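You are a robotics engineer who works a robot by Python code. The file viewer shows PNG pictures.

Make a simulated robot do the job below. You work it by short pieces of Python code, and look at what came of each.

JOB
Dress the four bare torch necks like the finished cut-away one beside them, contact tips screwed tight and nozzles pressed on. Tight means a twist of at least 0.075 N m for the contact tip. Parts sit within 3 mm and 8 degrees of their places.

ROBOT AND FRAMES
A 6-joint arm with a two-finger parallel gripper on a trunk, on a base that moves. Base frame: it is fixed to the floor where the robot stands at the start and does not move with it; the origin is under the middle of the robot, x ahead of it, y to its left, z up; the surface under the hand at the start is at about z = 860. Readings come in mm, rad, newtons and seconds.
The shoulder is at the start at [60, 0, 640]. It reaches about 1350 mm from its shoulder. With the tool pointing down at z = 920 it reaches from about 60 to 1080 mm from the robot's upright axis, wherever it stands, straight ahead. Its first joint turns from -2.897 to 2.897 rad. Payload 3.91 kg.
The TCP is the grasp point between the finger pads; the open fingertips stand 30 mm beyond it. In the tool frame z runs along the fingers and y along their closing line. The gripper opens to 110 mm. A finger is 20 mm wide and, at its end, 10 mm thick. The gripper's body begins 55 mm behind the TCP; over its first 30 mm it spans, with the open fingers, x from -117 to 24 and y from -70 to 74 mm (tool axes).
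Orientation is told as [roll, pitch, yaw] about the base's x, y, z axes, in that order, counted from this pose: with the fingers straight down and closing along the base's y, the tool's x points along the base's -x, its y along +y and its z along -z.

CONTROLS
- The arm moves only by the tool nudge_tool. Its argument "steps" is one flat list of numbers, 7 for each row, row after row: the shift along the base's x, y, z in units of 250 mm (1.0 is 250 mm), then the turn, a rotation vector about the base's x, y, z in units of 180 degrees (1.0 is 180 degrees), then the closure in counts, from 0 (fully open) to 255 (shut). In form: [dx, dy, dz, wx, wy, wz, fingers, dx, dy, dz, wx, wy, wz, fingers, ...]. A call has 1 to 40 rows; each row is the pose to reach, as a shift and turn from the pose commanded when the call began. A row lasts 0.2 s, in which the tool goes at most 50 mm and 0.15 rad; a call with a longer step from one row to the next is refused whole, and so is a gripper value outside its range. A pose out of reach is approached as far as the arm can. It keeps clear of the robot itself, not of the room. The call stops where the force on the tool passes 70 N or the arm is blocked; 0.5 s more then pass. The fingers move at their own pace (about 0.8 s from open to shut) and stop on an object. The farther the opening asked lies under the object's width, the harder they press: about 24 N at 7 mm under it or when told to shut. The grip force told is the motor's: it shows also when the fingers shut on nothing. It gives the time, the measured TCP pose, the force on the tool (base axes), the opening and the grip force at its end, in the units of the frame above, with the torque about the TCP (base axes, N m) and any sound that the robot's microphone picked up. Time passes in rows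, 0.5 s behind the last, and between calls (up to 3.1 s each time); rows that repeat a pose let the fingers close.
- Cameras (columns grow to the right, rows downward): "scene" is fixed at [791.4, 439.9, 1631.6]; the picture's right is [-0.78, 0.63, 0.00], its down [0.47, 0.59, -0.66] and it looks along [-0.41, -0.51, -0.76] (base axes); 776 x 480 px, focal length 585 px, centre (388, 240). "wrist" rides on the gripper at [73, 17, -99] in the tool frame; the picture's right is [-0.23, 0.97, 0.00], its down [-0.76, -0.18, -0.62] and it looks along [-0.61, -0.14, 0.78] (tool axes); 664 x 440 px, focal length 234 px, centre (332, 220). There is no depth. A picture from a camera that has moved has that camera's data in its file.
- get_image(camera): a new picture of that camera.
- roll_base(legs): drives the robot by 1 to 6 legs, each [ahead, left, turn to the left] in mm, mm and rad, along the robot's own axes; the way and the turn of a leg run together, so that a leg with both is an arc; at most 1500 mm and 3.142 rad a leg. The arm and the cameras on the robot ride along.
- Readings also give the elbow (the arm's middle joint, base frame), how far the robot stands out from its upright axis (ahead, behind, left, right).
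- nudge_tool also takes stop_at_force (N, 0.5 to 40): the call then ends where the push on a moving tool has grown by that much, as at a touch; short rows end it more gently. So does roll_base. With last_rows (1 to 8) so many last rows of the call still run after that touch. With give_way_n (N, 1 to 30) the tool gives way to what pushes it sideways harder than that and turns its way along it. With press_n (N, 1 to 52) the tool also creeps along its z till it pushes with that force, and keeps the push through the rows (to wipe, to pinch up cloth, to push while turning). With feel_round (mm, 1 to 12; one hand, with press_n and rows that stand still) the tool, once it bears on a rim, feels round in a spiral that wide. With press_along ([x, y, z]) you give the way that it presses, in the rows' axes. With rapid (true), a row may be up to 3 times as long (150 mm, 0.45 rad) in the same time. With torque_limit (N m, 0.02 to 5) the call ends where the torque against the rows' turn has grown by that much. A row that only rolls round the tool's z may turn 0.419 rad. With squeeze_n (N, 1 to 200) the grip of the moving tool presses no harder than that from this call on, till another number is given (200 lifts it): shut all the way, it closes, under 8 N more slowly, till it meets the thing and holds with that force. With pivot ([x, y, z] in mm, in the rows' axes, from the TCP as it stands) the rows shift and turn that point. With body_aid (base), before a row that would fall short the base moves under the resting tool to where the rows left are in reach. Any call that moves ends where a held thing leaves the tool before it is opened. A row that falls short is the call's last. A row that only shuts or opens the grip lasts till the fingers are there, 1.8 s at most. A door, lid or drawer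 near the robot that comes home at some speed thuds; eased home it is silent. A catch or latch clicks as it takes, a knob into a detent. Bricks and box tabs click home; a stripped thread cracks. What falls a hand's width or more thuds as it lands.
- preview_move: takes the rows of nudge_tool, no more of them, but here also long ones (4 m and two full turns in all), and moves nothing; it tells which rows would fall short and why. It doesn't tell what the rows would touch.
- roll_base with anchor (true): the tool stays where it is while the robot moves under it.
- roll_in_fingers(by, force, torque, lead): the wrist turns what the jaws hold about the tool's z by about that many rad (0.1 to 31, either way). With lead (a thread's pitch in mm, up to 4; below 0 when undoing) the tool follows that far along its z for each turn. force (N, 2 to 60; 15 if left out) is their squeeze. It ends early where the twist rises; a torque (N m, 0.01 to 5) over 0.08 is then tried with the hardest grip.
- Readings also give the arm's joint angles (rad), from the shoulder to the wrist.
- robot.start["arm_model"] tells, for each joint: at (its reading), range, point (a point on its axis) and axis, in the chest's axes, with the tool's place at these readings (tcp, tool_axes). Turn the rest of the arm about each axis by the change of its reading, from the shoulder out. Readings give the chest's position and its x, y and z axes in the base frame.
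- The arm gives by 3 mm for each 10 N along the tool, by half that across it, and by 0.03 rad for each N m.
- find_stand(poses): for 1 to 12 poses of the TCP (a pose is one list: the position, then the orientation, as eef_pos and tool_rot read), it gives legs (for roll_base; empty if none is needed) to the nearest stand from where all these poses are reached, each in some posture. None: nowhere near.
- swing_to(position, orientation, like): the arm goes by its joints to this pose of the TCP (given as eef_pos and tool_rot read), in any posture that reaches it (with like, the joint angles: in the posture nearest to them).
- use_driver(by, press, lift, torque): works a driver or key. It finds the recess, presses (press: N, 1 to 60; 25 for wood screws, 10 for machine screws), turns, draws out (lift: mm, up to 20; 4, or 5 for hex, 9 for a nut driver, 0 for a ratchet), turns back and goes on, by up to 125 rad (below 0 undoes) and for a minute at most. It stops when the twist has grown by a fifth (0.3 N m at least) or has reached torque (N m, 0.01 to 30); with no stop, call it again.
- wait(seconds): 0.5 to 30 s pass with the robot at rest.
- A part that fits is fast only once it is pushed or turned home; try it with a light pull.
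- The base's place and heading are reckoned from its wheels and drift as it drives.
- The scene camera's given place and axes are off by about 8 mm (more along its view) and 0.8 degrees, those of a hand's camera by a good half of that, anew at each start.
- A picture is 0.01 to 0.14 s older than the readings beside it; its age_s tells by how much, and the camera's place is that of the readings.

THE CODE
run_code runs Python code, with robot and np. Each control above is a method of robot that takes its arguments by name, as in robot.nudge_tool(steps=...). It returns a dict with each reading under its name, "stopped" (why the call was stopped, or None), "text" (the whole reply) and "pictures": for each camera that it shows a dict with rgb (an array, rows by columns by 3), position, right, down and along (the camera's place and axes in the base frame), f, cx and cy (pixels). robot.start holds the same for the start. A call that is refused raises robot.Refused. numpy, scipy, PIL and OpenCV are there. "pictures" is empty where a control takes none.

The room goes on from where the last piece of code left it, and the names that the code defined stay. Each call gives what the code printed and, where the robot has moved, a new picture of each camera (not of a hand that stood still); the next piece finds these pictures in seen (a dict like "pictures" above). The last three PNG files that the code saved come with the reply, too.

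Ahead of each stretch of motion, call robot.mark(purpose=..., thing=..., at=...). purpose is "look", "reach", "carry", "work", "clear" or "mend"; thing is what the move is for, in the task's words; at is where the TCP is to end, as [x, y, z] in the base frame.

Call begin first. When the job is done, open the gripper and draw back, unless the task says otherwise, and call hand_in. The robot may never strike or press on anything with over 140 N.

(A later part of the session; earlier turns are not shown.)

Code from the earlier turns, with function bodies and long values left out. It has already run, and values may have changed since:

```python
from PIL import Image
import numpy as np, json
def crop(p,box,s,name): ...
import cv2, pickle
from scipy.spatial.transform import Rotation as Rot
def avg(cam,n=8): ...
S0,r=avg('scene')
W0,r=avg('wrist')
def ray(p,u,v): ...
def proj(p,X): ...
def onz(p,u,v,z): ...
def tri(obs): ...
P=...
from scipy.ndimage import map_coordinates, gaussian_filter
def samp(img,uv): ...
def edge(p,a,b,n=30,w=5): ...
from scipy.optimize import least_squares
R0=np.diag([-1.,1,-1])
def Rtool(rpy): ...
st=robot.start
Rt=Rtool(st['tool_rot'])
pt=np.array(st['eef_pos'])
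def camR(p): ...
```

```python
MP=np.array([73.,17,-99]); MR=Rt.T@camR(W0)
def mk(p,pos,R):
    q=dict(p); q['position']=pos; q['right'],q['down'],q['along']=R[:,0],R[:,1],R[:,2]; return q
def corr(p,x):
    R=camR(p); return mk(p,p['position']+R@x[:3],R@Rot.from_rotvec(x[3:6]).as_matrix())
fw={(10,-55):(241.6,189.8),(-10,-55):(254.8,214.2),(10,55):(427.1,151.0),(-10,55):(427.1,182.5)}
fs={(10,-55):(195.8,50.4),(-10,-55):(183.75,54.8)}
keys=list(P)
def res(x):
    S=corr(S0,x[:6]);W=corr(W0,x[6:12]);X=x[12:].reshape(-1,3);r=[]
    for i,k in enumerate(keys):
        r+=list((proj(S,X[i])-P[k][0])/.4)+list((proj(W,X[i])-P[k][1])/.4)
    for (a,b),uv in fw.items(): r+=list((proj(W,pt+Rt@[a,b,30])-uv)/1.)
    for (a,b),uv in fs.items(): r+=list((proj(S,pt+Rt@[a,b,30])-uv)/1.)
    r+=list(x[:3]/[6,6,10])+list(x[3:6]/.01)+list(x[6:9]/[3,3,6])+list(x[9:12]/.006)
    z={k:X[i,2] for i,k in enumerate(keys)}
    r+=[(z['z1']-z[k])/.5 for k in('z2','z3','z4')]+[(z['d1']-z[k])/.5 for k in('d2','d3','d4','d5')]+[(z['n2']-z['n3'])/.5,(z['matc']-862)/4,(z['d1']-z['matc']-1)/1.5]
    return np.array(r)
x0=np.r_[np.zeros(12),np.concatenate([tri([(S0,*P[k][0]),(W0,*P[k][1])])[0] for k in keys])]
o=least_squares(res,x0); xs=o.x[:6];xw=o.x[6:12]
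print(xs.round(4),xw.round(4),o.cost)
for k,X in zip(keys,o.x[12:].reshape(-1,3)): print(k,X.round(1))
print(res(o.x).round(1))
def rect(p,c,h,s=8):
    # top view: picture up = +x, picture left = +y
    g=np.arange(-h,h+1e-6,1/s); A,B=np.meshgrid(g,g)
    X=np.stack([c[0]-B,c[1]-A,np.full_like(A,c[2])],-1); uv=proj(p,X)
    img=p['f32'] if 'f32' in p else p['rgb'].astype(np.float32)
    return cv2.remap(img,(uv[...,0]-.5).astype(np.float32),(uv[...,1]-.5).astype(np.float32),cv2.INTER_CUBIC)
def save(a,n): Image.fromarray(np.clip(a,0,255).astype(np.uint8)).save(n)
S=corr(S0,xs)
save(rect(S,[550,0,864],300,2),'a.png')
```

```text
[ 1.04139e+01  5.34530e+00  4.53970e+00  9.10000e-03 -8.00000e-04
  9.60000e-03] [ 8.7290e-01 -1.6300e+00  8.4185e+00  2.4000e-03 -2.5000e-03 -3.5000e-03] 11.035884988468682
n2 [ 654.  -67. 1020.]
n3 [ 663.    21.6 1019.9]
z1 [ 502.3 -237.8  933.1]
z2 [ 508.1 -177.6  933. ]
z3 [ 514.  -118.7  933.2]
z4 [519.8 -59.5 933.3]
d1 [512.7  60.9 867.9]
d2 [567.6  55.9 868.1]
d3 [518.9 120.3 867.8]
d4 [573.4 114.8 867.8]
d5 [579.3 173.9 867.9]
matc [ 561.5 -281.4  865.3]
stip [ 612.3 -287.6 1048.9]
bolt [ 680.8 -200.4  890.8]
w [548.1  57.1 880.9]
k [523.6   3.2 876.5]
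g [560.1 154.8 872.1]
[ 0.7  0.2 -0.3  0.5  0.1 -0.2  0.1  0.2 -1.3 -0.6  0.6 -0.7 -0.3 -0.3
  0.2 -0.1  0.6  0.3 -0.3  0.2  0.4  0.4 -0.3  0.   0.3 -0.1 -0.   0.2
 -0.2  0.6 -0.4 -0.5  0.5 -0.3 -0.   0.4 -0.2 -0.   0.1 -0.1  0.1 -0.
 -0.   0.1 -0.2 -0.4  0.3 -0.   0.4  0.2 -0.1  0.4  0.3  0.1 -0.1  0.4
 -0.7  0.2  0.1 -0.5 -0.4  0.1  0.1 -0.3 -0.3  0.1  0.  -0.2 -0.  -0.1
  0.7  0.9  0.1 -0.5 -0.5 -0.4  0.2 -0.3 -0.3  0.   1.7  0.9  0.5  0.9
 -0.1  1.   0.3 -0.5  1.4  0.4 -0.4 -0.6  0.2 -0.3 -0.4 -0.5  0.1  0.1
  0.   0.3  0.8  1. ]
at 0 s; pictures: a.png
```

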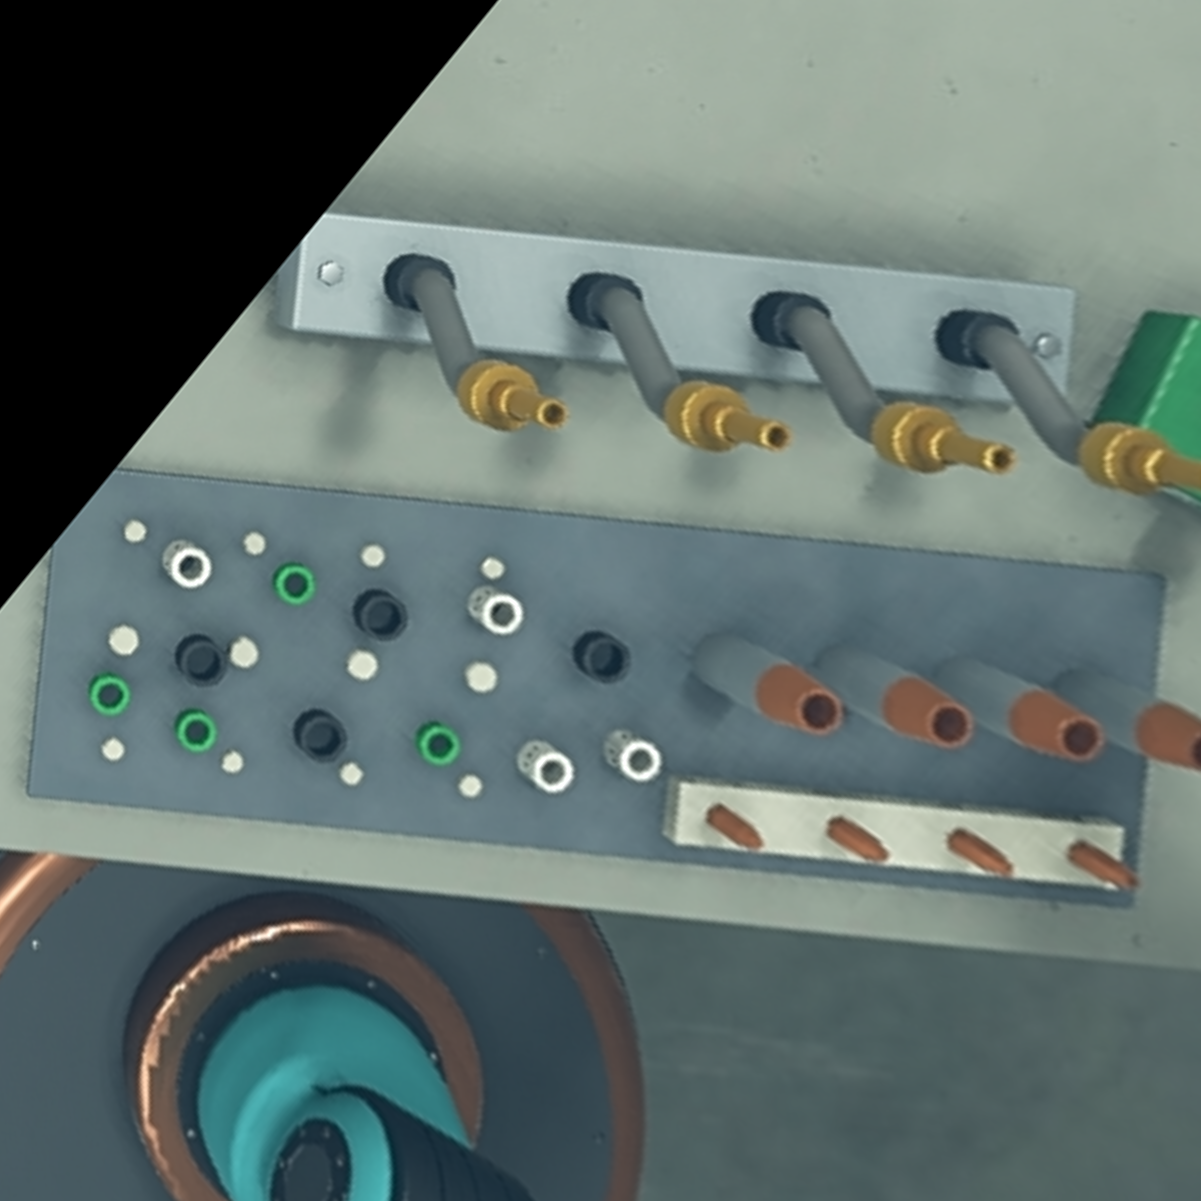

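```python
from scipy.interpolate import CubicSpline, PchipInterpolator
D=np.pi/180
cmd={'p':np.array(st['eef_pos'],float),'yaw':0.,'w':110.}
LOG=[]; V={}
def cnt(w): return float(np.clip(255*(1-w/110),0,255))
def show(r):
    print({k:r.get(k) for k in('clock','eef_pos','tool_rot','wrist_force','moment','grip_width','grip_force','stopped')},'cmd',cmd['p'].round(2),round(cmd['yaw']/D,1))
def rows_for(pts,vmax=40,wmax=.13,acc=14):
    # pts: list of (x,y,z,yaw,width); a smooth curve through them with eased ends
    Q=np.array([[*cmd['p'],cmd['yaw'],cmd['w']]]+[list(q) for q in pts],float)
    def seg(A): return np.maximum(np.linalg.norm(np.diff(A[:,:3],axis=0),axis=1),np.abs(np.diff(A[:,3]))*vmax/wmax)
    s=np.r_[0,np.cumsum(np.maximum(seg(Q),1e-3))]
    f=PchipInterpolator(s,Q) if len(Q)>2 else (lambda t:Q[0]+(np.asarray(t)[:,None]/s[-1])*(Q[1]-Q[0]))
    tt=np.linspace(0,s[-1],600);C=f(tt);L=np.r_[0,np.cumsum(np.maximum(seg(C),1e-9))]
    n=1
    while True:
        i=np.arange(n); v=np.minimum(vmax,np.minimum((i+.7)*acc,(n-i-.3)*acc))
        if v.sum()>=L[-1]: break
        n+=1
    l=np.cumsum(v)/v.sum()*L[-1]
    return f(np.interp(l,L,tt))
def send(C,**kw):
    C=np.asarray(C,float); steps=[]
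    for q in C: steps+=[*((q[:3]-cmd['p'])/250),0,0,(q[3]-cmd['yaw'])/np.pi,cnt(q[4])]
    r=robot.nudge_tool(steps=[float(a) for a in steps],**kw)
    cmd['p']=C[-1,:3].copy();cmd['yaw']=C[-1,3];cmd['w']=C[-1,4]
    LOG.append((cmd['p'].copy(),cmd['yaw'],{k:v for k,v in r.items() if k!='pictures'}))
    global last; last=r; show(r)
    if r['stopped']: print('STOPPED',r['text'])
    return r
def go(pts,vmax=40,acc=14,**kw): return send(rows_for(pts,vmax=vmax,acc=acc),**kw)
def snap(name,n=4,scene=False):
    p,_=avg('wrist',n); p['r']={k:v for k,v in last.items() if k!='pictures'}; p['cmd']=(cmd['p'].copy(),cmd['yaw']); V[name]=p
    if scene: p['scene'],_=avg('scene',n)
    return p
W0['r']={k:v for k,v in st.items() if k!='pictures'}; W0['cmd']=(cmd['p'].copy(),0.); V['0']=W0; W0['scene']=S0
print(rows_for([(515,-70,1120,-12*D,70)]).round(1))
robot.mark(purpose='reach',thing='black ring for the first torch neck',at=[523,3,895])
r=go([(515,-70,1120,-12*D,70)])
print(r['text'])
p=snap('A',6,True)
Rt1=Rtool(r['tool_rot']); print(Rt1.T@(p['position']-r['eef_pos']), Rot.from_matrix(MR.T@Rt1.T@camR(p)).as_rotvec())
print(r['pictures']['wrist']['position'],p['position'])
crop(p,(0,0,664,300),2.2,'a.png')
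```

```text
[[ 5.2420e+02 -2.7180e+02  1.1960e+03 -0.0000e+00  1.0850e+02]
 [ 5.2340e+02 -2.5280e+02  1.1888e+03 -0.0000e+00  1.0490e+02]
 [ 5.2200e+02 -2.2270e+02  1.1775e+03 -1.0000e-01  9.9100e+01]
 [ 5.2050e+02 -1.9080e+02  1.1655e+03 -1.0000e-01  9.3000e+01]
 [ 5.1910e+02 -1.5880e+02  1.1534e+03 -1.0000e-01  8.7000e+01]
 [ 5.1760e+02 -1.2690e+02  1.1414e+03 -2.0000e-01  8.0900e+01]
 [ 5.1620e+02 -9.6800e+01  1.1301e+03 -2.0000e-01  7.5100e+01]
 [ 5.1540e+02 -7.7800e+01  1.1229e+03 -2.0000e-01  7.1500e+01]
 [ 5.1500e+02 -7.0000e+01  1.1200e+03 -2.0000e-01  7.0000e+01]]
{'clock': 3.8, 'eef_pos': [514.2, -66.7, 1122.1], 'tool_rot': [-0.002, -0.003, -0.21], 'wrist_force': [0.0, -0.7, -0.6], 'moment': [-0.04, -0.01, -0.05], 'grip_width': 70.0, 'grip_force': 0.0, 'stopped': None} cmd [ 515.  -70. 1120.] -12.0
clock: 3.8
eef_pos: [514.2, -66.7, 1122.1]
tool_rot: [-0.002, -0.003, -0.21]
wrist_force: [0.0, -0.7, -0.6]
moment: [-0.04, -0.01, -0.05]
grip_width: 70.0
grip_force: 0.0
joint angles: [0.15, -0.218, 0.0, 1.691, -0.002, 1.667, 0.061]
elbow: [-21.6, 10.7, 1226.0]
joints allow a turn about the tool's z of: [2.793, -2.967]
robot x, y, heading: [2.2, 4.0, -0.003]
stands out: [639.0, 305.0, 305.0, 305.0]
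chest position: [60.5, 0.3, 639.8]
chest axes: [[1.0, 0.0, -0.0019], [0.0, 1.0, 0.0001], [0.0019, -0.0001, 1.0]]
[ 73.93021199  14.65489036 -99.05174377] [ 0.00049461 -0.00314949 -0.00094909]
Traceback (most recent call last):
  File "code7", line 44, in <module>
    print(r['pictures']['wrist']['position'],p['position'])
          ~~~~~~~~~~~~~^^^^^^^^^
KeyError: 'wrist'
at 4 s; pictures: scene, wrist
```

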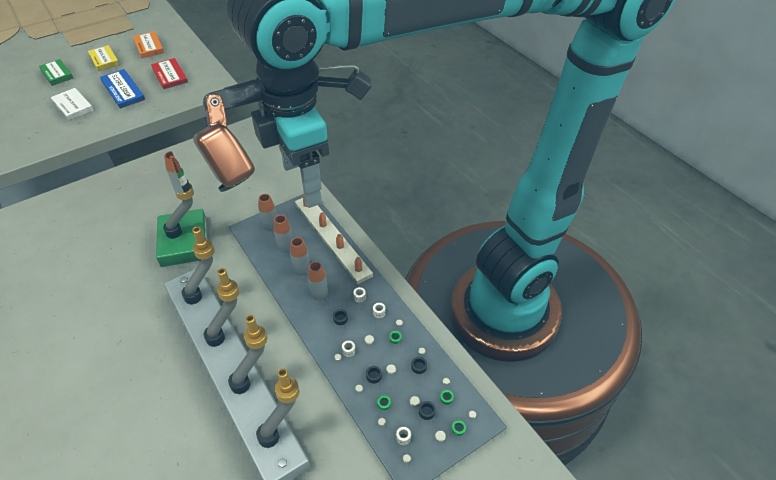

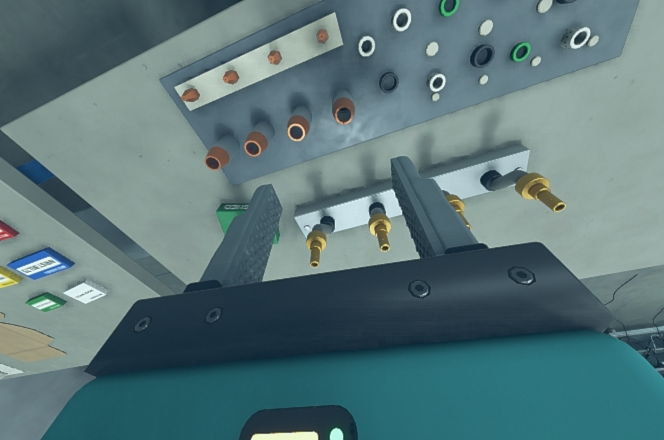

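```python
p=V['A']
crop(p,(150,0,470,200),4.5,'a.png')
crop(p,(400,0,664,230),5,'b.png')
crop(p,(290,190,410,280),10,'c.png')
import os; print(os.cpu_count())
```

```text
2
at 4 s; pictures: a.png, b.png, c.png
```

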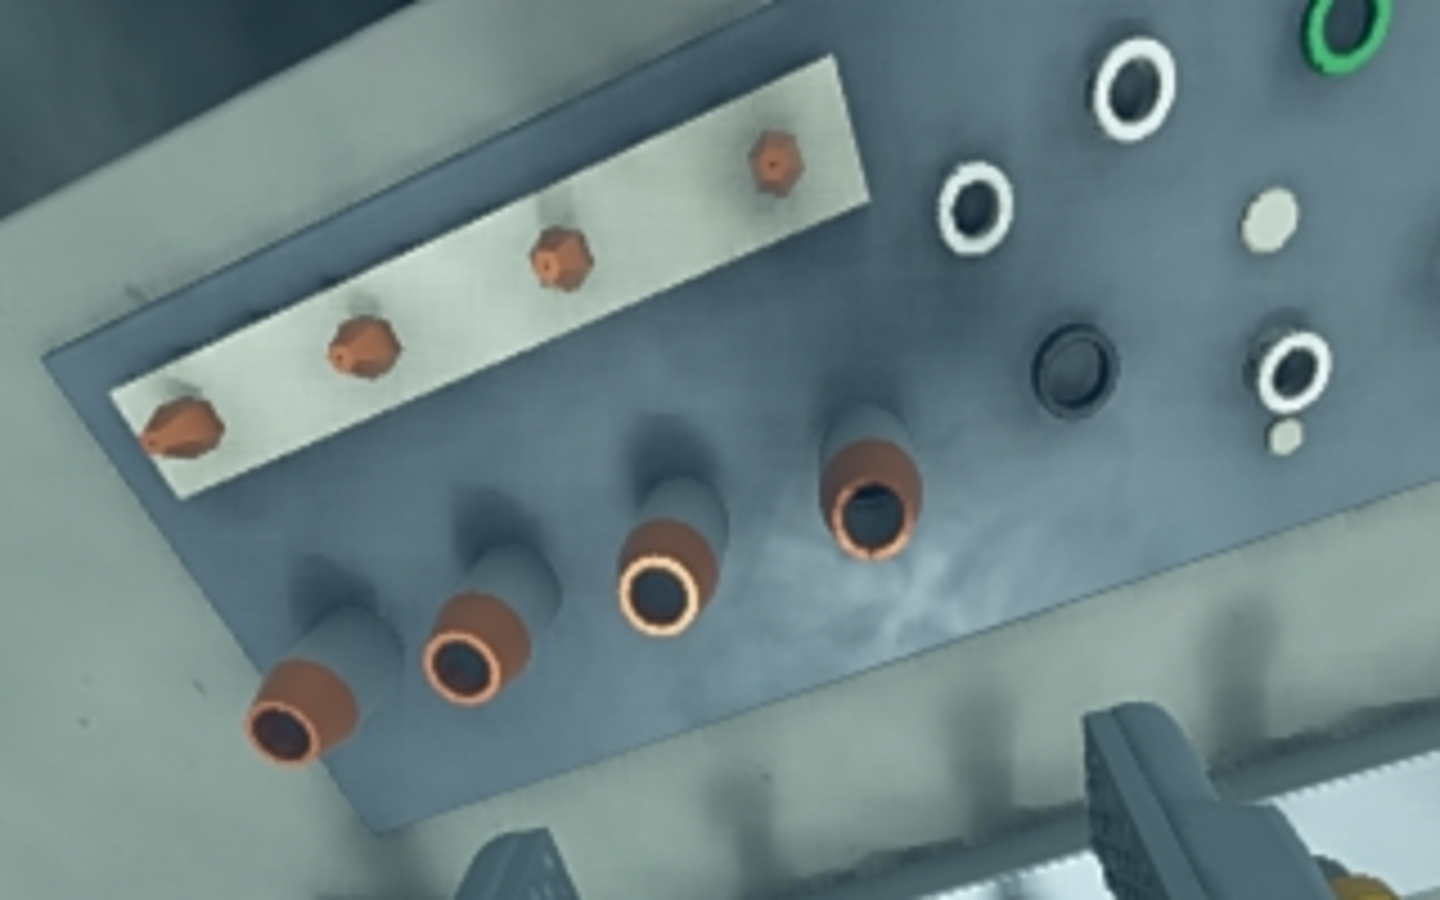

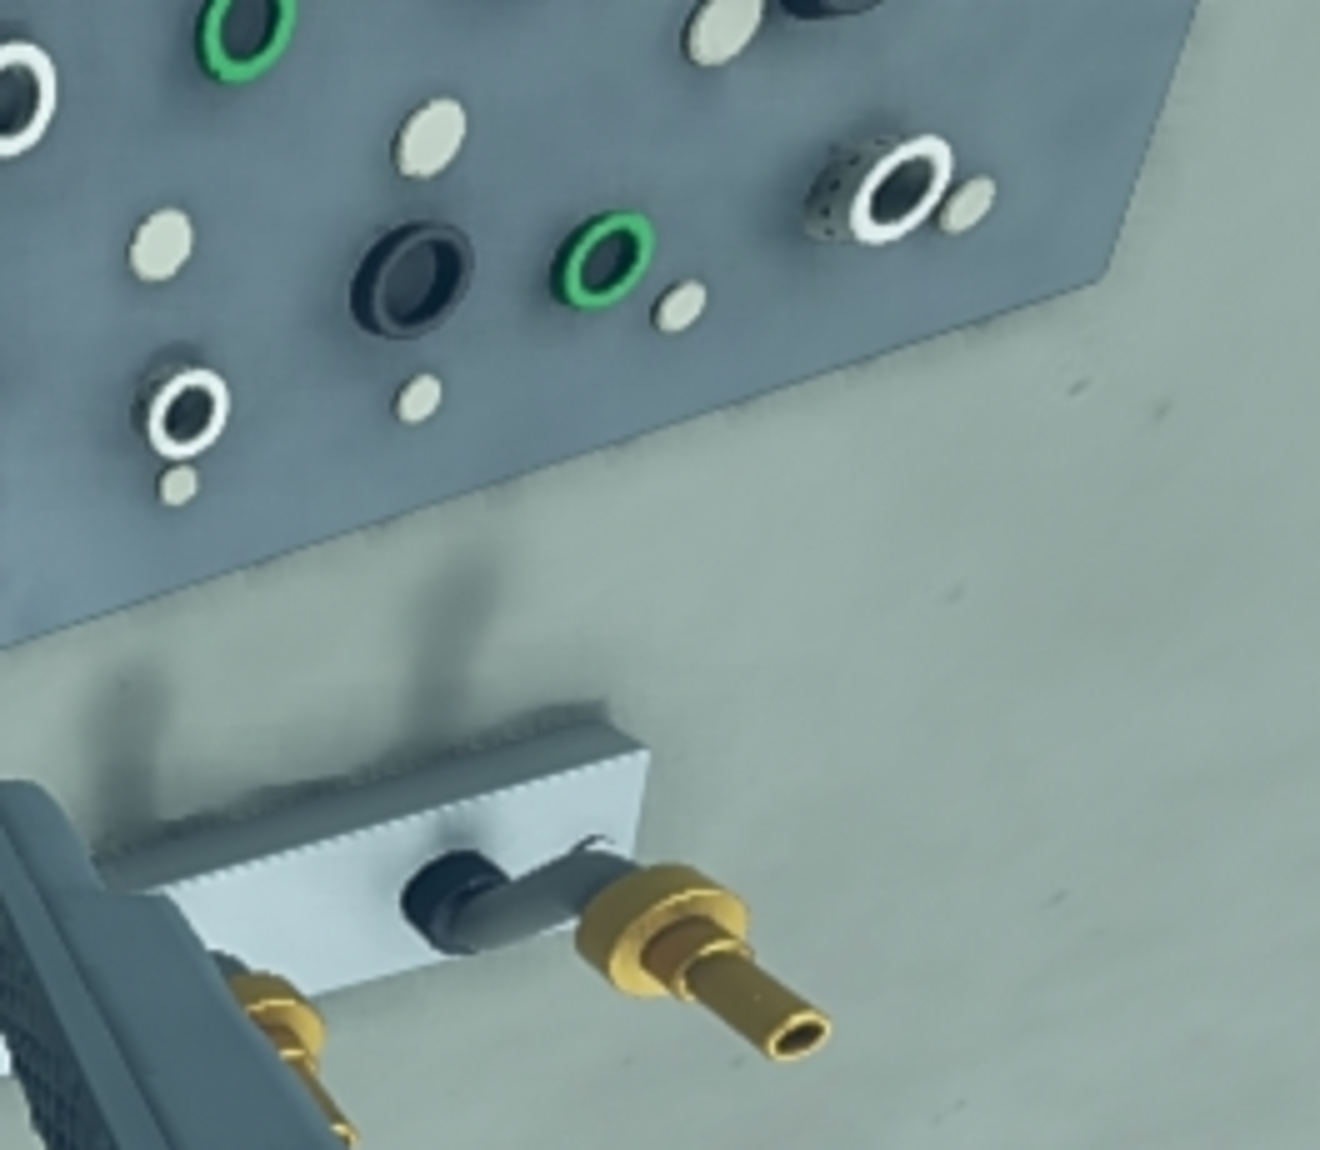

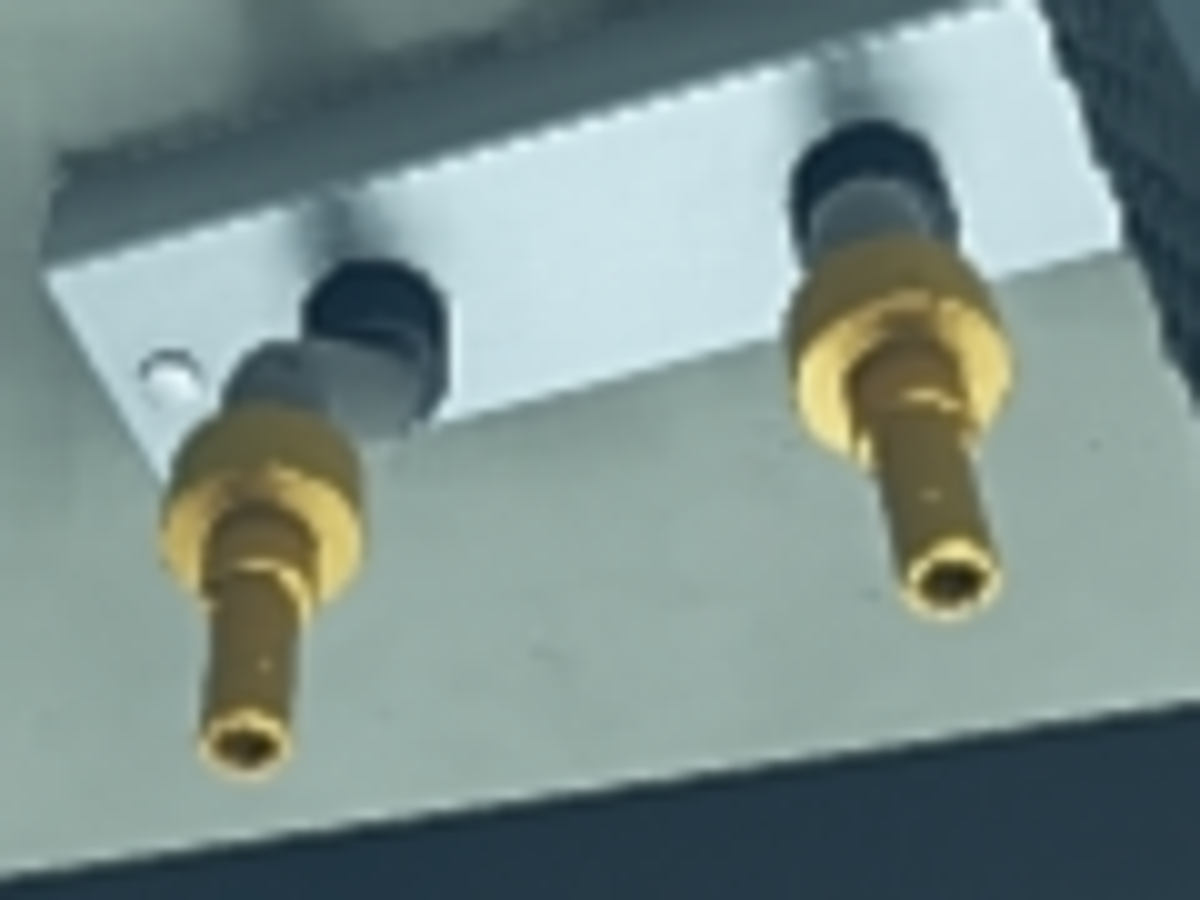

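```python
import time
def cast(o,d,prof):
    # o: camera in part frame, d: rays (N,3); prof: polyline (r,z); gives segment id, hit xy direction, z
    N=len(d); T=np.full(N,np.inf); I=np.full(N,-1)
    a0=d[:,0]**2+d[:,1]**2; b0=o[0]*d[:,0]+o[1]*d[:,1]; c0=o[0]**2+o[1]**2
    for i in range(len(prof)-1):
        (r0,z0),(r1,z1)=prof[i],prof[i+1]
        if abs(z0-z1)<1e-9:
            t=(z0-o[2])/d[:,2]; rr=a0*t*t+2*b0*t+c0
            m=(rr>=min(r0,r1)**2)&(rr<=max(r0,r1)**2)&(t<T)&(t>0); T[m]=t[m];I[m]=i
        else:
            k=(r1-r0)/(z1-z0); q=r0+k*(o[2]-z0); e=k*d[:,2]
            a=a0-e*e;b=b0-q*e;c=c0-q*q; disc=b*b-a*c; ok=disc>0; sq=np.sqrt(np.where(ok,disc,0))
            for t in((-b-sq)/a,(-b+sq)/a):
                z=o[2]+t*d[:,2]; m=ok&(z>=min(z0,z1))&(z<=max(z0,z1))&(t<T)&(t>0); T[m]=t[m];I[m]=i
    T[I<0]=0; H=o+T[:,None]*d
    return I,H
def prof_of(kind,d):
    if kind in 'kwg': ro,ri,h=d; return [(ro,-h),(ro,0),(ri,0),(ri,-h),(0,-h)]
    if kind in 'de': ro,h=d; return [(ro,-h),(ro,0),(0,0)]
    if kind=='n': r1,ri,h1,r2,h2,r3,h3=d; return [(r3,-h3),(r3,-h2),(r2,-h2),(r2,-h1),(r1,-h1),(r1,0),(ri,0),(ri,-30)]
    if kind=='z': rt,ri,hc,ro,h=d; return [(ro,-h),(ro,-hc),(rt,0),(ri,0),(ri,-h),(0,-h)]
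DIM={'k':[11,8.2,10],'w':[9.7,6,15],'g':[9.5,6.2,5],'d':[5.2,2],'e':[7.4,2],'n':[5.3,3.3,24,7.5,34,14,46],'z':[9,6.8,24,13.5,70]}
SS=4
_rng=np.random.default_rng(0)
class Patch:
    def __init__(s,p,X,prof,Rp=None,pad=3.,zmin=None,mask=None,sig=.55):
        s.p=p; s.Rp=np.eye(3) if Rp is None else Rp; s.sig=sig
        a=np.linspace(0,2*np.pi,24); pr=[(r,z if zmin is None else max(z,zmin)) for r,z in prof if zmin is None or z>=zmin]
        if zmin is not None: pr.append((max(r for r,z in pr),zmin))
        pts=np.concatenate([np.stack([r*np.cos(a),r*np.sin(a),np.full(24,z)],1) for r,z in pr])@s.Rp.T+X
        uv=proj(p,pts); img=p['f32']; Hh,Ww=img.shape[:2]
        s.u0,s.v0=np.maximum(np.floor(uv.min(0)-pad-2),0).astype(int); s.u1,s.v1=np.minimum(np.ceil(uv.max(0)+pad+2),[Ww,Hh]).astype(int)
        s.h,s.w=s.v1-s.v0,s.u1-s.u0
        if s.h<4 or s.w<4: raise ValueError('out')
        s.ss=SS if s.h*s.w<2500 else 3 if s.h*s.w<6000 else 2
        s.img=img[s.v0:s.v1,s.u0:s.u1]
        U,Vv=np.meshgrid(s.u0+(np.arange(s.w*s.ss)+.5)/s.ss,s.v0+(np.arange(s.h*s.ss)+.5)/s.ss)
        U=U+_rng.uniform(-.5,.5,U.shape)/s.ss; Vv=Vv+_rng.uniform(-.5,.5,U.shape)/s.ss
        s.d=(p['along']+p['right']*((U-p['cx'])/p['f']).reshape(-1,1)+p['down']*((Vv-p['cy'])/p['f']).reshape(-1,1))
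        hull=cv2.convexHull(((uv-[s.u0,s.v0]-.5)*16).astype(np.int32)); m=np.zeros((s.h,s.w),np.uint8); cv2.fillConvexPoly(m,hull,1,shift=4)
        m=cv2.distanceTransform(1-m,cv2.DIST_L2,3)<=pad
        if mask is not None: m&=~mask[s.v0:s.v1,s.u0:s.u1]
        s.m=m; s.y=s.img[m]
        gu,gv=np.meshgrid(np.linspace(-1,1,s.w*s.ss),np.linspace(-1,1,s.h*s.ss)); s.gu=gu.ravel();s.gv=gv.ravel()
    def basis(s,X,prof,Rp=None,caster=None):
        Rp=s.Rp if Rp is None else Rp
        I,H=(caster or cast)(Rp.T@(s.p['position']-X),s.d@Rp,prof); r=np.hypot(H[:,0],H[:,1])+1e-9; cx,cy=H[:,0]/r,H[:,1]/r
        B=[]; b=(I<0); B+=[b,b*s.gu,b*s.gv]
        for i in range(I.max()+1):
            b=(I==i)
            if b.sum()<3: continue
            B+=[b]
            if b.sum()>8*s.ss**2: B+=[b*cx,b*cy] if caster is None else []
        A=np.stack(B,-1).astype(np.float32).reshape(s.h,s.ss,s.w,s.ss,-1).mean((1,3))
        return gaussian_filter(A,(s.sig,s.sig,0),mode='nearest')
    def res(s,X,prof,Rp=None,caster=None,full=False):
        A=s.basis(X,prof,Rp,caster); a=A[s.m].astype(float); w=np.ones(len(a))
        for it in range(2):
            aw=a*w[:,None]; c=np.linalg.solve(aw.T@a+1e-3*np.eye(a.shape[1]),aw.T@s.y); e=a@c-s.y
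            w=1/np.sqrt(1+(e**2).mean(1)/12**2)
        if full: return A@c
        return (e*np.sqrt(w)[:,None]).ravel()
def gn(f,x,h,it=8,tol=.02,prior=None):
    x=np.array(x,float);h=np.array(h,float)*np.ones(len(x)); r=f(x)
    for k in range(it):
        J=np.stack([(f(x+h*e)-f(x-h*e))/(2*h@e) for e in np.eye(len(x))],1)
        dx=-np.linalg.solve(J.T@J+1e-6*np.eye(len(x)),J.T@r); best=None
        for a in(2.,1.,.4):
            r2=f(x+a*dx)
            if r2@r2<r@r and(best is None or r2@r2<best[1]@best[1]): best=(a,r2)
        if best is None: break
        x=x+best[0]*dx;r=best[1]
        if np.abs(best[0]*dx/h).max()<tol*5: break
    return x,np.sqrt(np.mean(r**2))
def fit2(p,kind,X,mask=None,search=0,zmin=None,dim=None,**kw):
    X=np.array(X,float); prof=prof_of(kind,dim or DIM[kind])
    if search:
        pa=Patch(p,X,prof,pad=3+search*p['f']/np.linalg.norm(X-p['position']),mask=mask,zmin=zmin,**kw)
        g=np.arange(-search,search+.1,max(1,search/3)); sc=[(np.sum(pa.res(X+[a,b,0],prof)**2),a,b) for a in g for b in g]; _,a,b=min(sc); X=X+[a,b,0]
    for k in range(2):
        pa=Patch(p,X,prof,mask=mask,zmin=zmin,**kw); x,e=gn(lambda x:pa.res(np.r_[x,X[2]],prof),X[:2],.2); mv=np.linalg.norm(x-X[:2]); X=np.r_[x,X[2]]
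        if mv<.7: break
    return X,e,pa
def tile(items,name,sz=170,cols=8):
    ims=[]
    for pa,X,prof,*k in items:
        a=np.concatenate([pa.img,pa.res(X,prof,full=True,**(k[0] if k else {}))*(.55+.45*pa.m[...,None])],0); s=min(sz/a.shape[1],2*sz/a.shape[0])
        a=cv2.resize(a.astype(np.float32),None,fx=s,fy=s,interpolation=cv2.INTER_CUBIC); b=np.zeros((2*sz+2,sz+2,3)); b[:a.shape[0],:a.shape[1]]=a; ims.append(b)
    while len(ims)%cols: ims.append(ims[0]*0)
    save(np.concatenate([np.concatenate(ims[i:i+cols],1) for i in range(0,len(ims),cols)],0),name)
zm=865.5
spx={'k1':(422/3.5+220,472/3.5+180),'k2':(320+324/6,300+437/6),'k3':(320+595/6,300+382/6),'k4':(320+643/6,300+652/6),
'w1':(280+636/8,180+897/8),'w2':(280+793/8,180+1021/8),'w3':(320+171/6,300+277/6),'w4':(320+502/6,300+802/6),
'g1':(320+454/6,300+216/6),'g2':(320+385/6,300+609/6),'g3':(320+762/6,300+576/6),'g4':(320+834/6,300+761/6),
'z1':(264.9,197.7),'z2':(280.6,219.1),'z3':(297.1,241.4),'z4':(315.4,265.7),'n1':(196.75,229.5),'n2':(221.5,271.25),'n3':(250,318.5),'n4':(282.25,372.25)}
for i,(a,b) in enumerate([(106,341),(233,529),(370,730),(521,948),(475,134),(611,304),(757,485),(915,684)]): spx['d%d'%(i+1)]=(320+a/6,300+b/6)
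for i,(a,b) in enumerate([(296,236),(427,412),(568,603),(722,814)]): spx['e%d'%(i+1)]=(320+a/6,300+b/6)
ZT={'k':876.5,'w':881,'g':872,'d':868,'e':868,'z':933,'n':1020}
OB={k:onz(S,*uv,ZT[k[0]]) for k,uv in spx.items()}
t=time.time(); items=[]
for k in OB:
    X,e,pa=fit2(S,k[0],OB[k]); print(k,X.round(1),(X-OB[k]).round(1)[:2],round(e,1)); OB[k]=X; items.append((pa,X,prof_of(k[0],DIM[k[0]])))
print(time.time()-t); tile(items,'a.png',sz=140,cols=11)
```

```text
k1 [524.5   4.2 876.5] [1.2 0.9] 4.2
k2 [545.1 113.9 876.5] [0.3 0.3] 5.1
k3 [485.6 143.6 876.5] [0.1 0.3] 4.5
k4 [522.8 202.6 876.5] [0.3 0.6] 6.9
w1 [476.7  -9.5 881. ] [0.2 0.4] 7.7
w2 [471.3  33.3 881. ] [0.2 0.4] 8.2
w3 [548.4  57.9 881. ] [0.1 0. ] 8.3
w4 [571.2 210.2 881. ] [0.1 0.1] 7.8
g1 [480.6  84.2 872. ] [0.3 0.2] 5.6
g2 [560.2 155.5 872. ] [0.4 0.4] 5.1
g3 [487.2 204.4 872. ] [0.1 0.4] 5.5
g4 [505.4 247.2 872. ] [0.3 0.4] 5.3
z1 [ 502.1 -238.7  933. ] [ 0.2 -2. ] 9.4
z2 [ 508.1 -179.4  933. ] [-0.1 -2.1] 7.9
z3 [ 514.  -119.9  933. ] [-0.1 -0.6] 7.7
z4 [519.8 -60.3 933. ] [ 0.1 -0.2] 6.8
n1 [ 645.5 -155.4 1020. ] [0.6 1.3] 10.9
n2 [ 654.4  -66.1 1020. ] [0.1 1.3] 8.7
n3 [ 663.5   22.8 1020. ] [0.4 1.1] 9.2
n4 [ 672.5  111.5 1020. ] [0.5 1.6] 9.7
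d1 [567.3  56.  868. ] [0.1 0.5] 7.4
d2 [573.4 115.4 868. ] [-0.2  0.3] 5.7
d3 [579.6 174.3 868. ] [-0.1  0.1] 5.6
d4 [585.5 234.  868. ] [0.3 0.5] 6.2
d5 [459.   67.2 868. ] [0.1 0.7] 4.7
d6 [465.  126.2 868. ] [0.1 0.2] 6.2
d7 [470.8 185.5 868. ] [0.3 0.6] 5.8
d8 [477.1 244.8 868. ] [0.3 0.5] 6.2
e1 [513.   61.5 868. ] [0. 0.] 6.5
e2 [519.3 120.8 868. ] [0.5 0.5] 7.7
e3 [525.4 179.7 868. ] [0.5 0.4] 8.9
e4 [531.6 239.6 868. ] [0.2 0.6] 7.0
8.165725708007812
at 4 s; pictures: a.png
```

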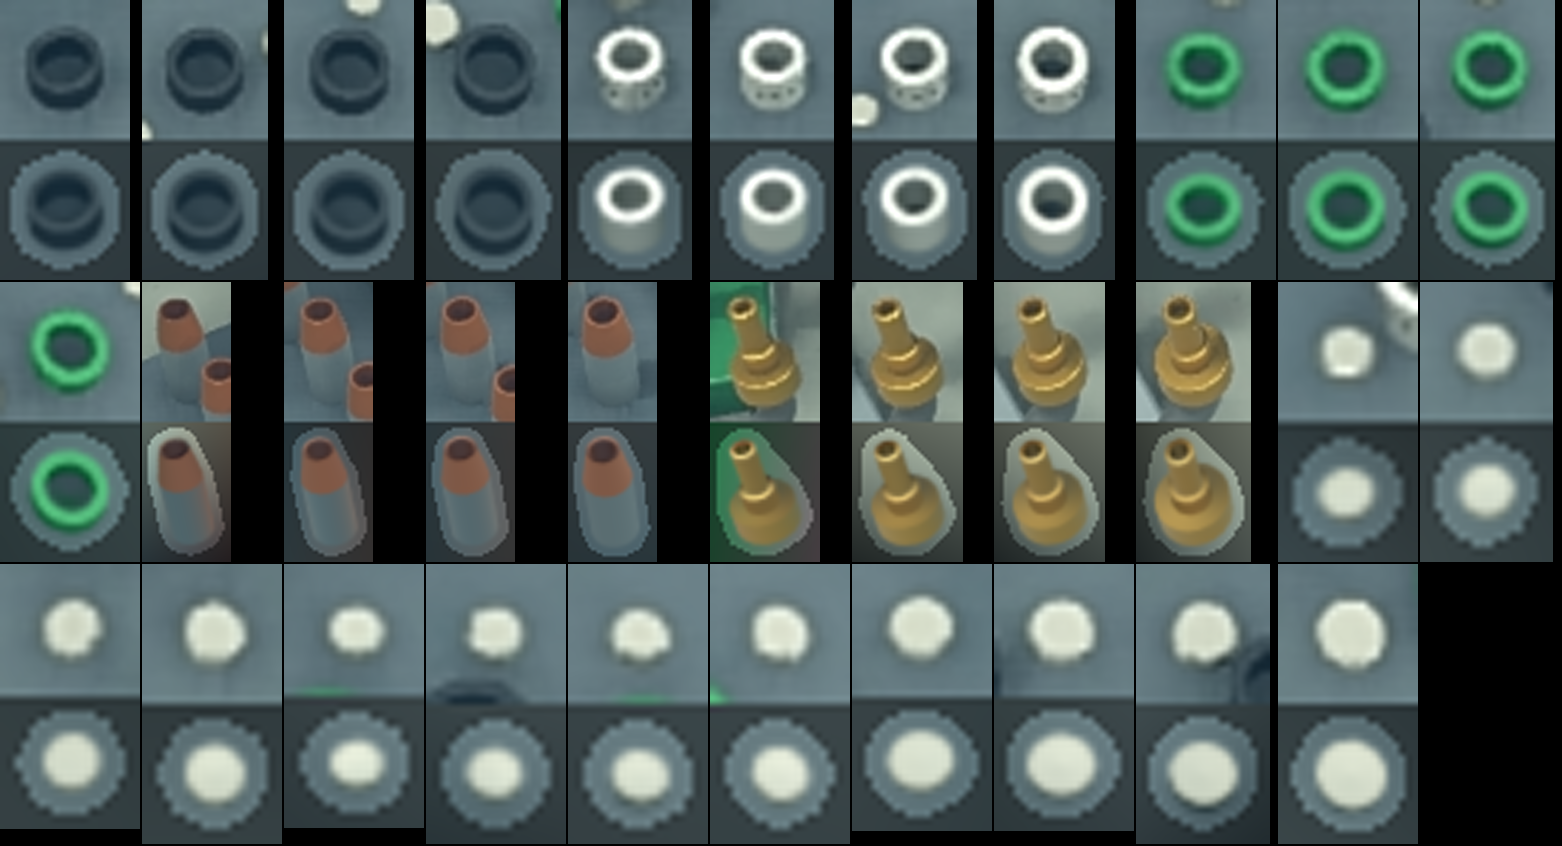

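```python
def toolcam(xw_):
    # the corrected wrist camera in the tool frame
    return corr(mk({'f':234.,'cx':332.,'cy':220.},MP,MR),xw_)
def gmask(w,xw_=None,grow=1.):
    tc=toolcam(xw if xw_ is None else xw_); m=np.zeros((440,664),np.uint8)
    cv2.fillPoly(m,[np.array([(0,440),(0,380),(82,372),(134,294),(542,238),(618,315),(664,345),(664,440)],np.int32)],1)
    for s in(-1,1):
        for z0,z1,t in((5,30,10),(-45,8,15)):
            c=[(x,s*y,z) for x in(-10-grow,10+grow) for y in(w/2-grow,w/2+t+grow) for z in(z0,z1+grow)]
            cv2.fillConvexPoly(m,cv2.convexHull(((proj(tc,c)-.5)*16).astype(np.int32)),1,shift=4)
    return m>0
def visible(p,kind,X,mask,frac=.93):
    prof=prof_of(kind,DIM[kind]); a=np.linspace(0,2*np.pi,16)
    if kind=='z': prof=prof[1:4]
    if kind=='n': prof=prof[1:7]
    pts=np.concatenate([np.stack([r*np.cos(a),r*np.sin(a),np.full(16,z)],1) for r,z in prof])+X
    if ((pts-p['position'])@p['along']).min()<20: return False
    uv=proj(p,pts).astype(int); ok=(uv[:,0]>=1)&(uv[:,0]<663)&(uv[:,1]>=1)&(uv[:,1]<439); ok[ok]=~mask[uv[ok,1],uv[ok,0]]
    return ok.mean()>=frac
OBS={}
def measure(name,keys=None,search=4,cam=None,png=None,mask=None):
    p=cam or corr(V[name],xw); m=gmask(V[name]['r']['grip_width']); items=[]
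    if mask is not None: m=m|mask
    for k in (keys or OB):
        if not visible(p,k[0],OB[k],m): continue
        X,e,pa=fit2(p,k[0],OB[k],mask=m,search=search); OBS[name,k]=proj(p,X); items.append((pa,X,prof_of(k[0],DIM[k[0]]))); print(k,(X-OB[k])[:2].round(1),round(e,1),end='; ')
    print()
    if png: tile(items,png,sz=140,cols=11)
    return items
for k in OB: OBS['S',k]=proj(S,OB[k])
t=time.time()
i0=measure('0',png='a.png',search=2); iA=measure('A',png='b.png',search=6); print(time.time()-t)
```

```text
k1 [ 0.1 -0.4] 5.1; k2 [ 0.3 -0.5] 4.9; w3 [ 0.1 -0.5] 7.3; g2 [0.7 0.8] 8.3; z1 [1.1 0.9] 8.0; z2 [0.2 0.6] 10.3; z3 [-0.   0.9] 9.7; z4 [ 0.8 -0.1] 9.0; n3 [-0.5 -2.2] 12.8; d1 [0.6 0.4] 5.9; d2 [ 0.5 -0.1] 5.2; d3 [0.3 0.3] 4.6; e1 [0.5 0.4] 6.8; e2 [0.1 0.1] 7.1; 
k1 [-1.7  0.3] 4.7; k2 [-1.6 -0.7] 4.6; w1 [-1.2  0.4] 8.8; w2 [-1.3  0.1] 8.8; w3 [-1.7 -0.1] 8.8; w4 [-1.7 -1.5] 9.3; g2 [-1.  -0.1] 6.3; z1 [-0.4  2.3] 8.1; z2 [-2.1  4.5] 9.3; z3 [-1.9  3.9] 10.8; z4 [0.3 1.8] 8.0; n1 [-4.1  1.5] 11.5; n2 [-4.2 -0. ] 12.8; n4 [-5.2 -3.3] 10.3; d1 [-1.5  0.1] 14.2; d2 [-1.6 -0.4] 5.4; d3 [-1.6 -0.6] 5.9; d4 [-4.1 -3.8] 18.0; e1 [-1.5  0.1] 8.6; e2 [-1.  -0.1] 8.6; 
22.349599838256836
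at 4 s; pictures: a.png, b.png
```

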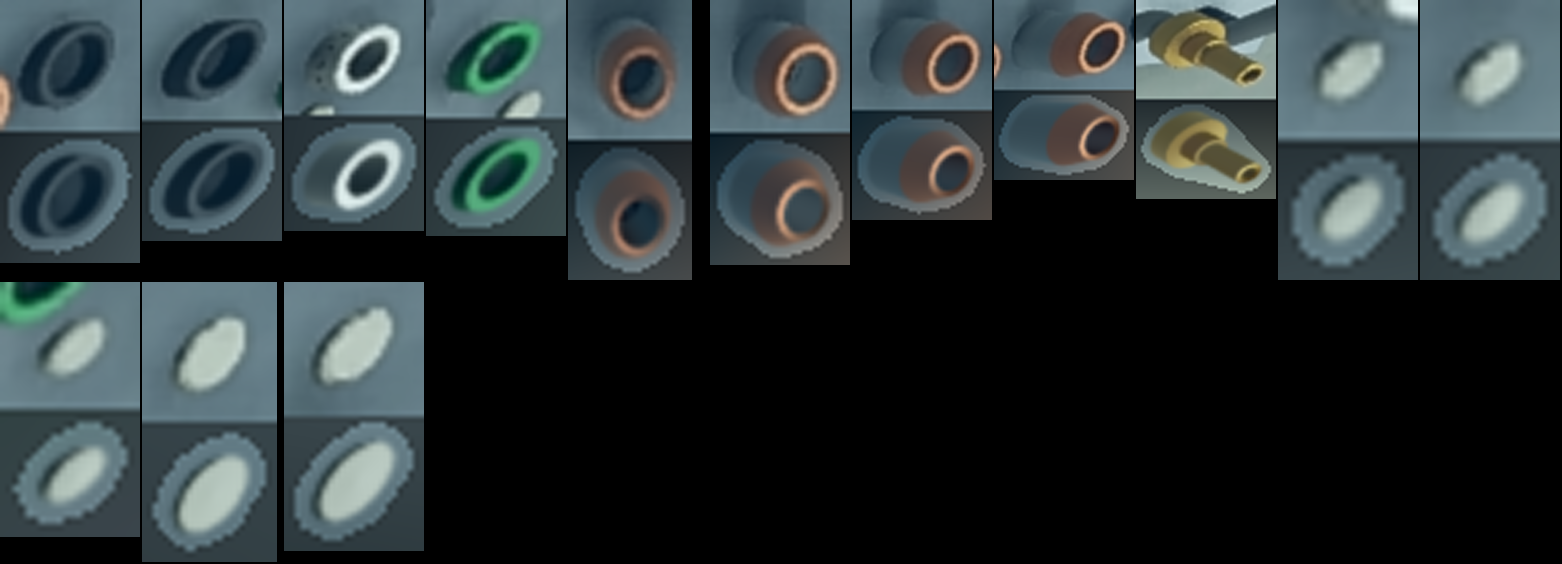

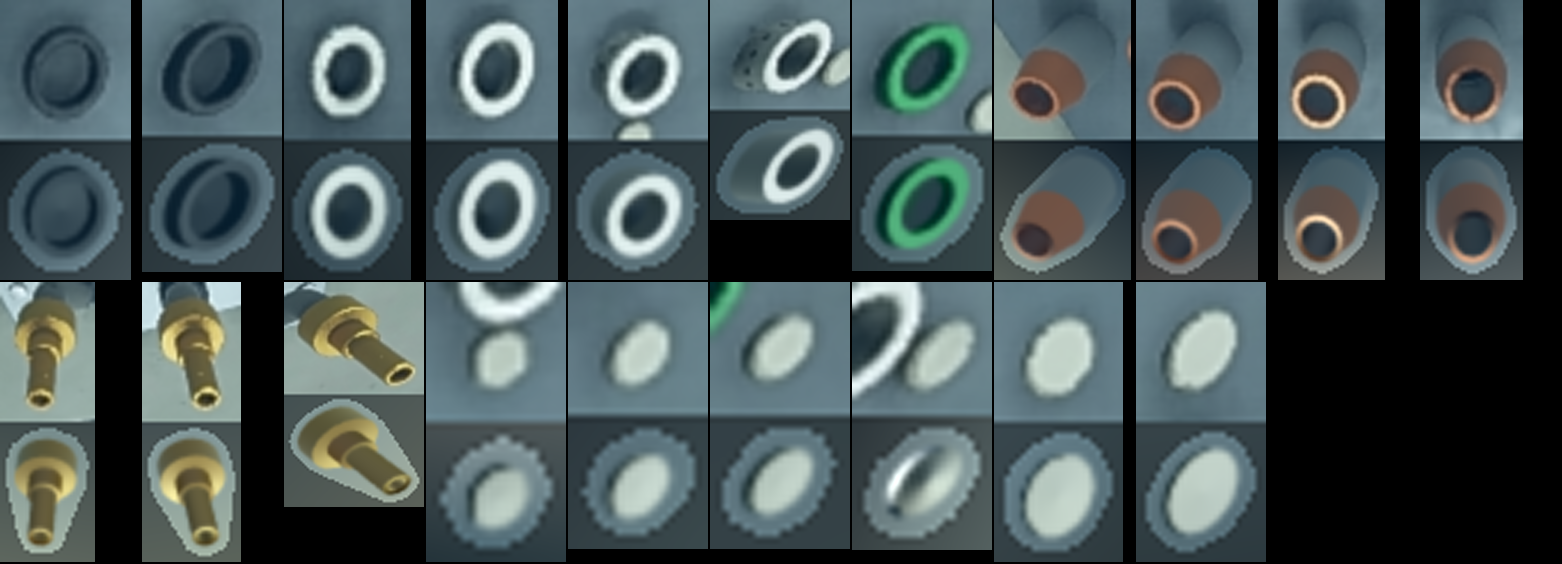

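```python
def fitdim(kind,items,free=None,h=.2,it=6):
    d0=np.array(DIM[kind],float); free=list(range(len(d0))) if free is None else free; n=len(items)
    Xs=[X.copy() for _,X,_ in items]
    def one(i,d,X): return items[i][0].res(X,prof_of(kind,d))
    for k in range(it):
        Js=[];rs=[]
        for i in range(n):
            r=one(i,d0,Xs[i]); J=np.zeros((len(r),len(free)+2*n))
            for a,j in enumerate(free):
                e=np.zeros(len(d0));e[j]=h; J[:,a]=(one(i,d0+e,Xs[i])-one(i,d0-e,Xs[i]))/(2*h)
            for j in range(2):
                e=np.zeros(3);e[j]=h; J[:,len(free)+2*i+j]=(one(i,d0,Xs[i]+e)-one(i,d0,Xs[i]-e))/(2*h)
            Js.append(J);rs.append(r)
        J=np.concatenate(Js);r=np.concatenate(rs); dx=-np.linalg.solve(J.T@J+1e-3*np.eye(J.shape[1]),J.T@r)*1.4
        d0[free]+=dx[:len(free)]
        for i in range(n): Xs[i][:2]+=dx[len(free)+2*i:][:2]
    print(kind,d0.round(2),np.sqrt(np.mean(r**2)).round(2)); return list(d0)
def its(kind,pairs,pad=3):
    out=[]
    for v,k in pairs:
        p=corr(S0,xs) if v=='S' else corr(V[v],xw); X=onz(p,*OBS[v,k],OB[k][2]); pr=prof_of(kind,DIM[kind])
        out.append((Patch(p,X,pr,pad=pad,mask=None if v=='S' else gmask(V[v]['r']['grip_width'])),X,pr))
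    return out
t=time.time()
DIM['k']=fitdim('k',its('k',[('S','k1'),('S','k2'),('S','k3'),('0','k1'),('A','k1'),('A','k2')]))
DIM['w']=fitdim('w',its('w',[('S','w1'),('S','w2'),('S','w4'),('0','w3'),('A','w1'),('A','w2')]))
DIM['g']=fitdim('g',its('g',[('S','g1'),('S','g2'),('S','g3'),('S','g4'),('A','g2')]))
DIM['d']=fitdim('d',its('d',[('S','d2'),('S','d3'),('S','d8'),('0','d2'),('A','d2'),('A','d3')]))
DIM['e']=fitdim('e',its('e',[('S','e1'),('S','e4'),('0','e1'),('0','e2'),('A','e1'),('A','e2')]))
DIM['n']=fitdim('n',its('n',[('S','n3'),('S','n4'),('A','n1'),('A','n2'),('A','n4')]),h=.3,it=8)
DIM['z']=fitdim('z',its('z',[('S','z4'),('0','z3'),('0','z4'),('A','z2'),('A','z3'),('A','z4')],pad=4),h=.3,it=10)
print(time.time()-t)
```

```text
k [11.26  8.29 10.33] 4.47
w [ 9.37  6.09 14.94] 7.11
g [9.25 6.24 6.6 ] 5.26
d [5.04 2.81] 5.39
e [6.92 3.17] 5.88
n [ 5.64  3.93 25.18  7.75 36.48 13.72 52.41] 9.86
z [10.09  7.98 21.74 13.62 63.52] 6.81
32.26333045959473
at 4 s; pictures: none, as the robot has not moved
```

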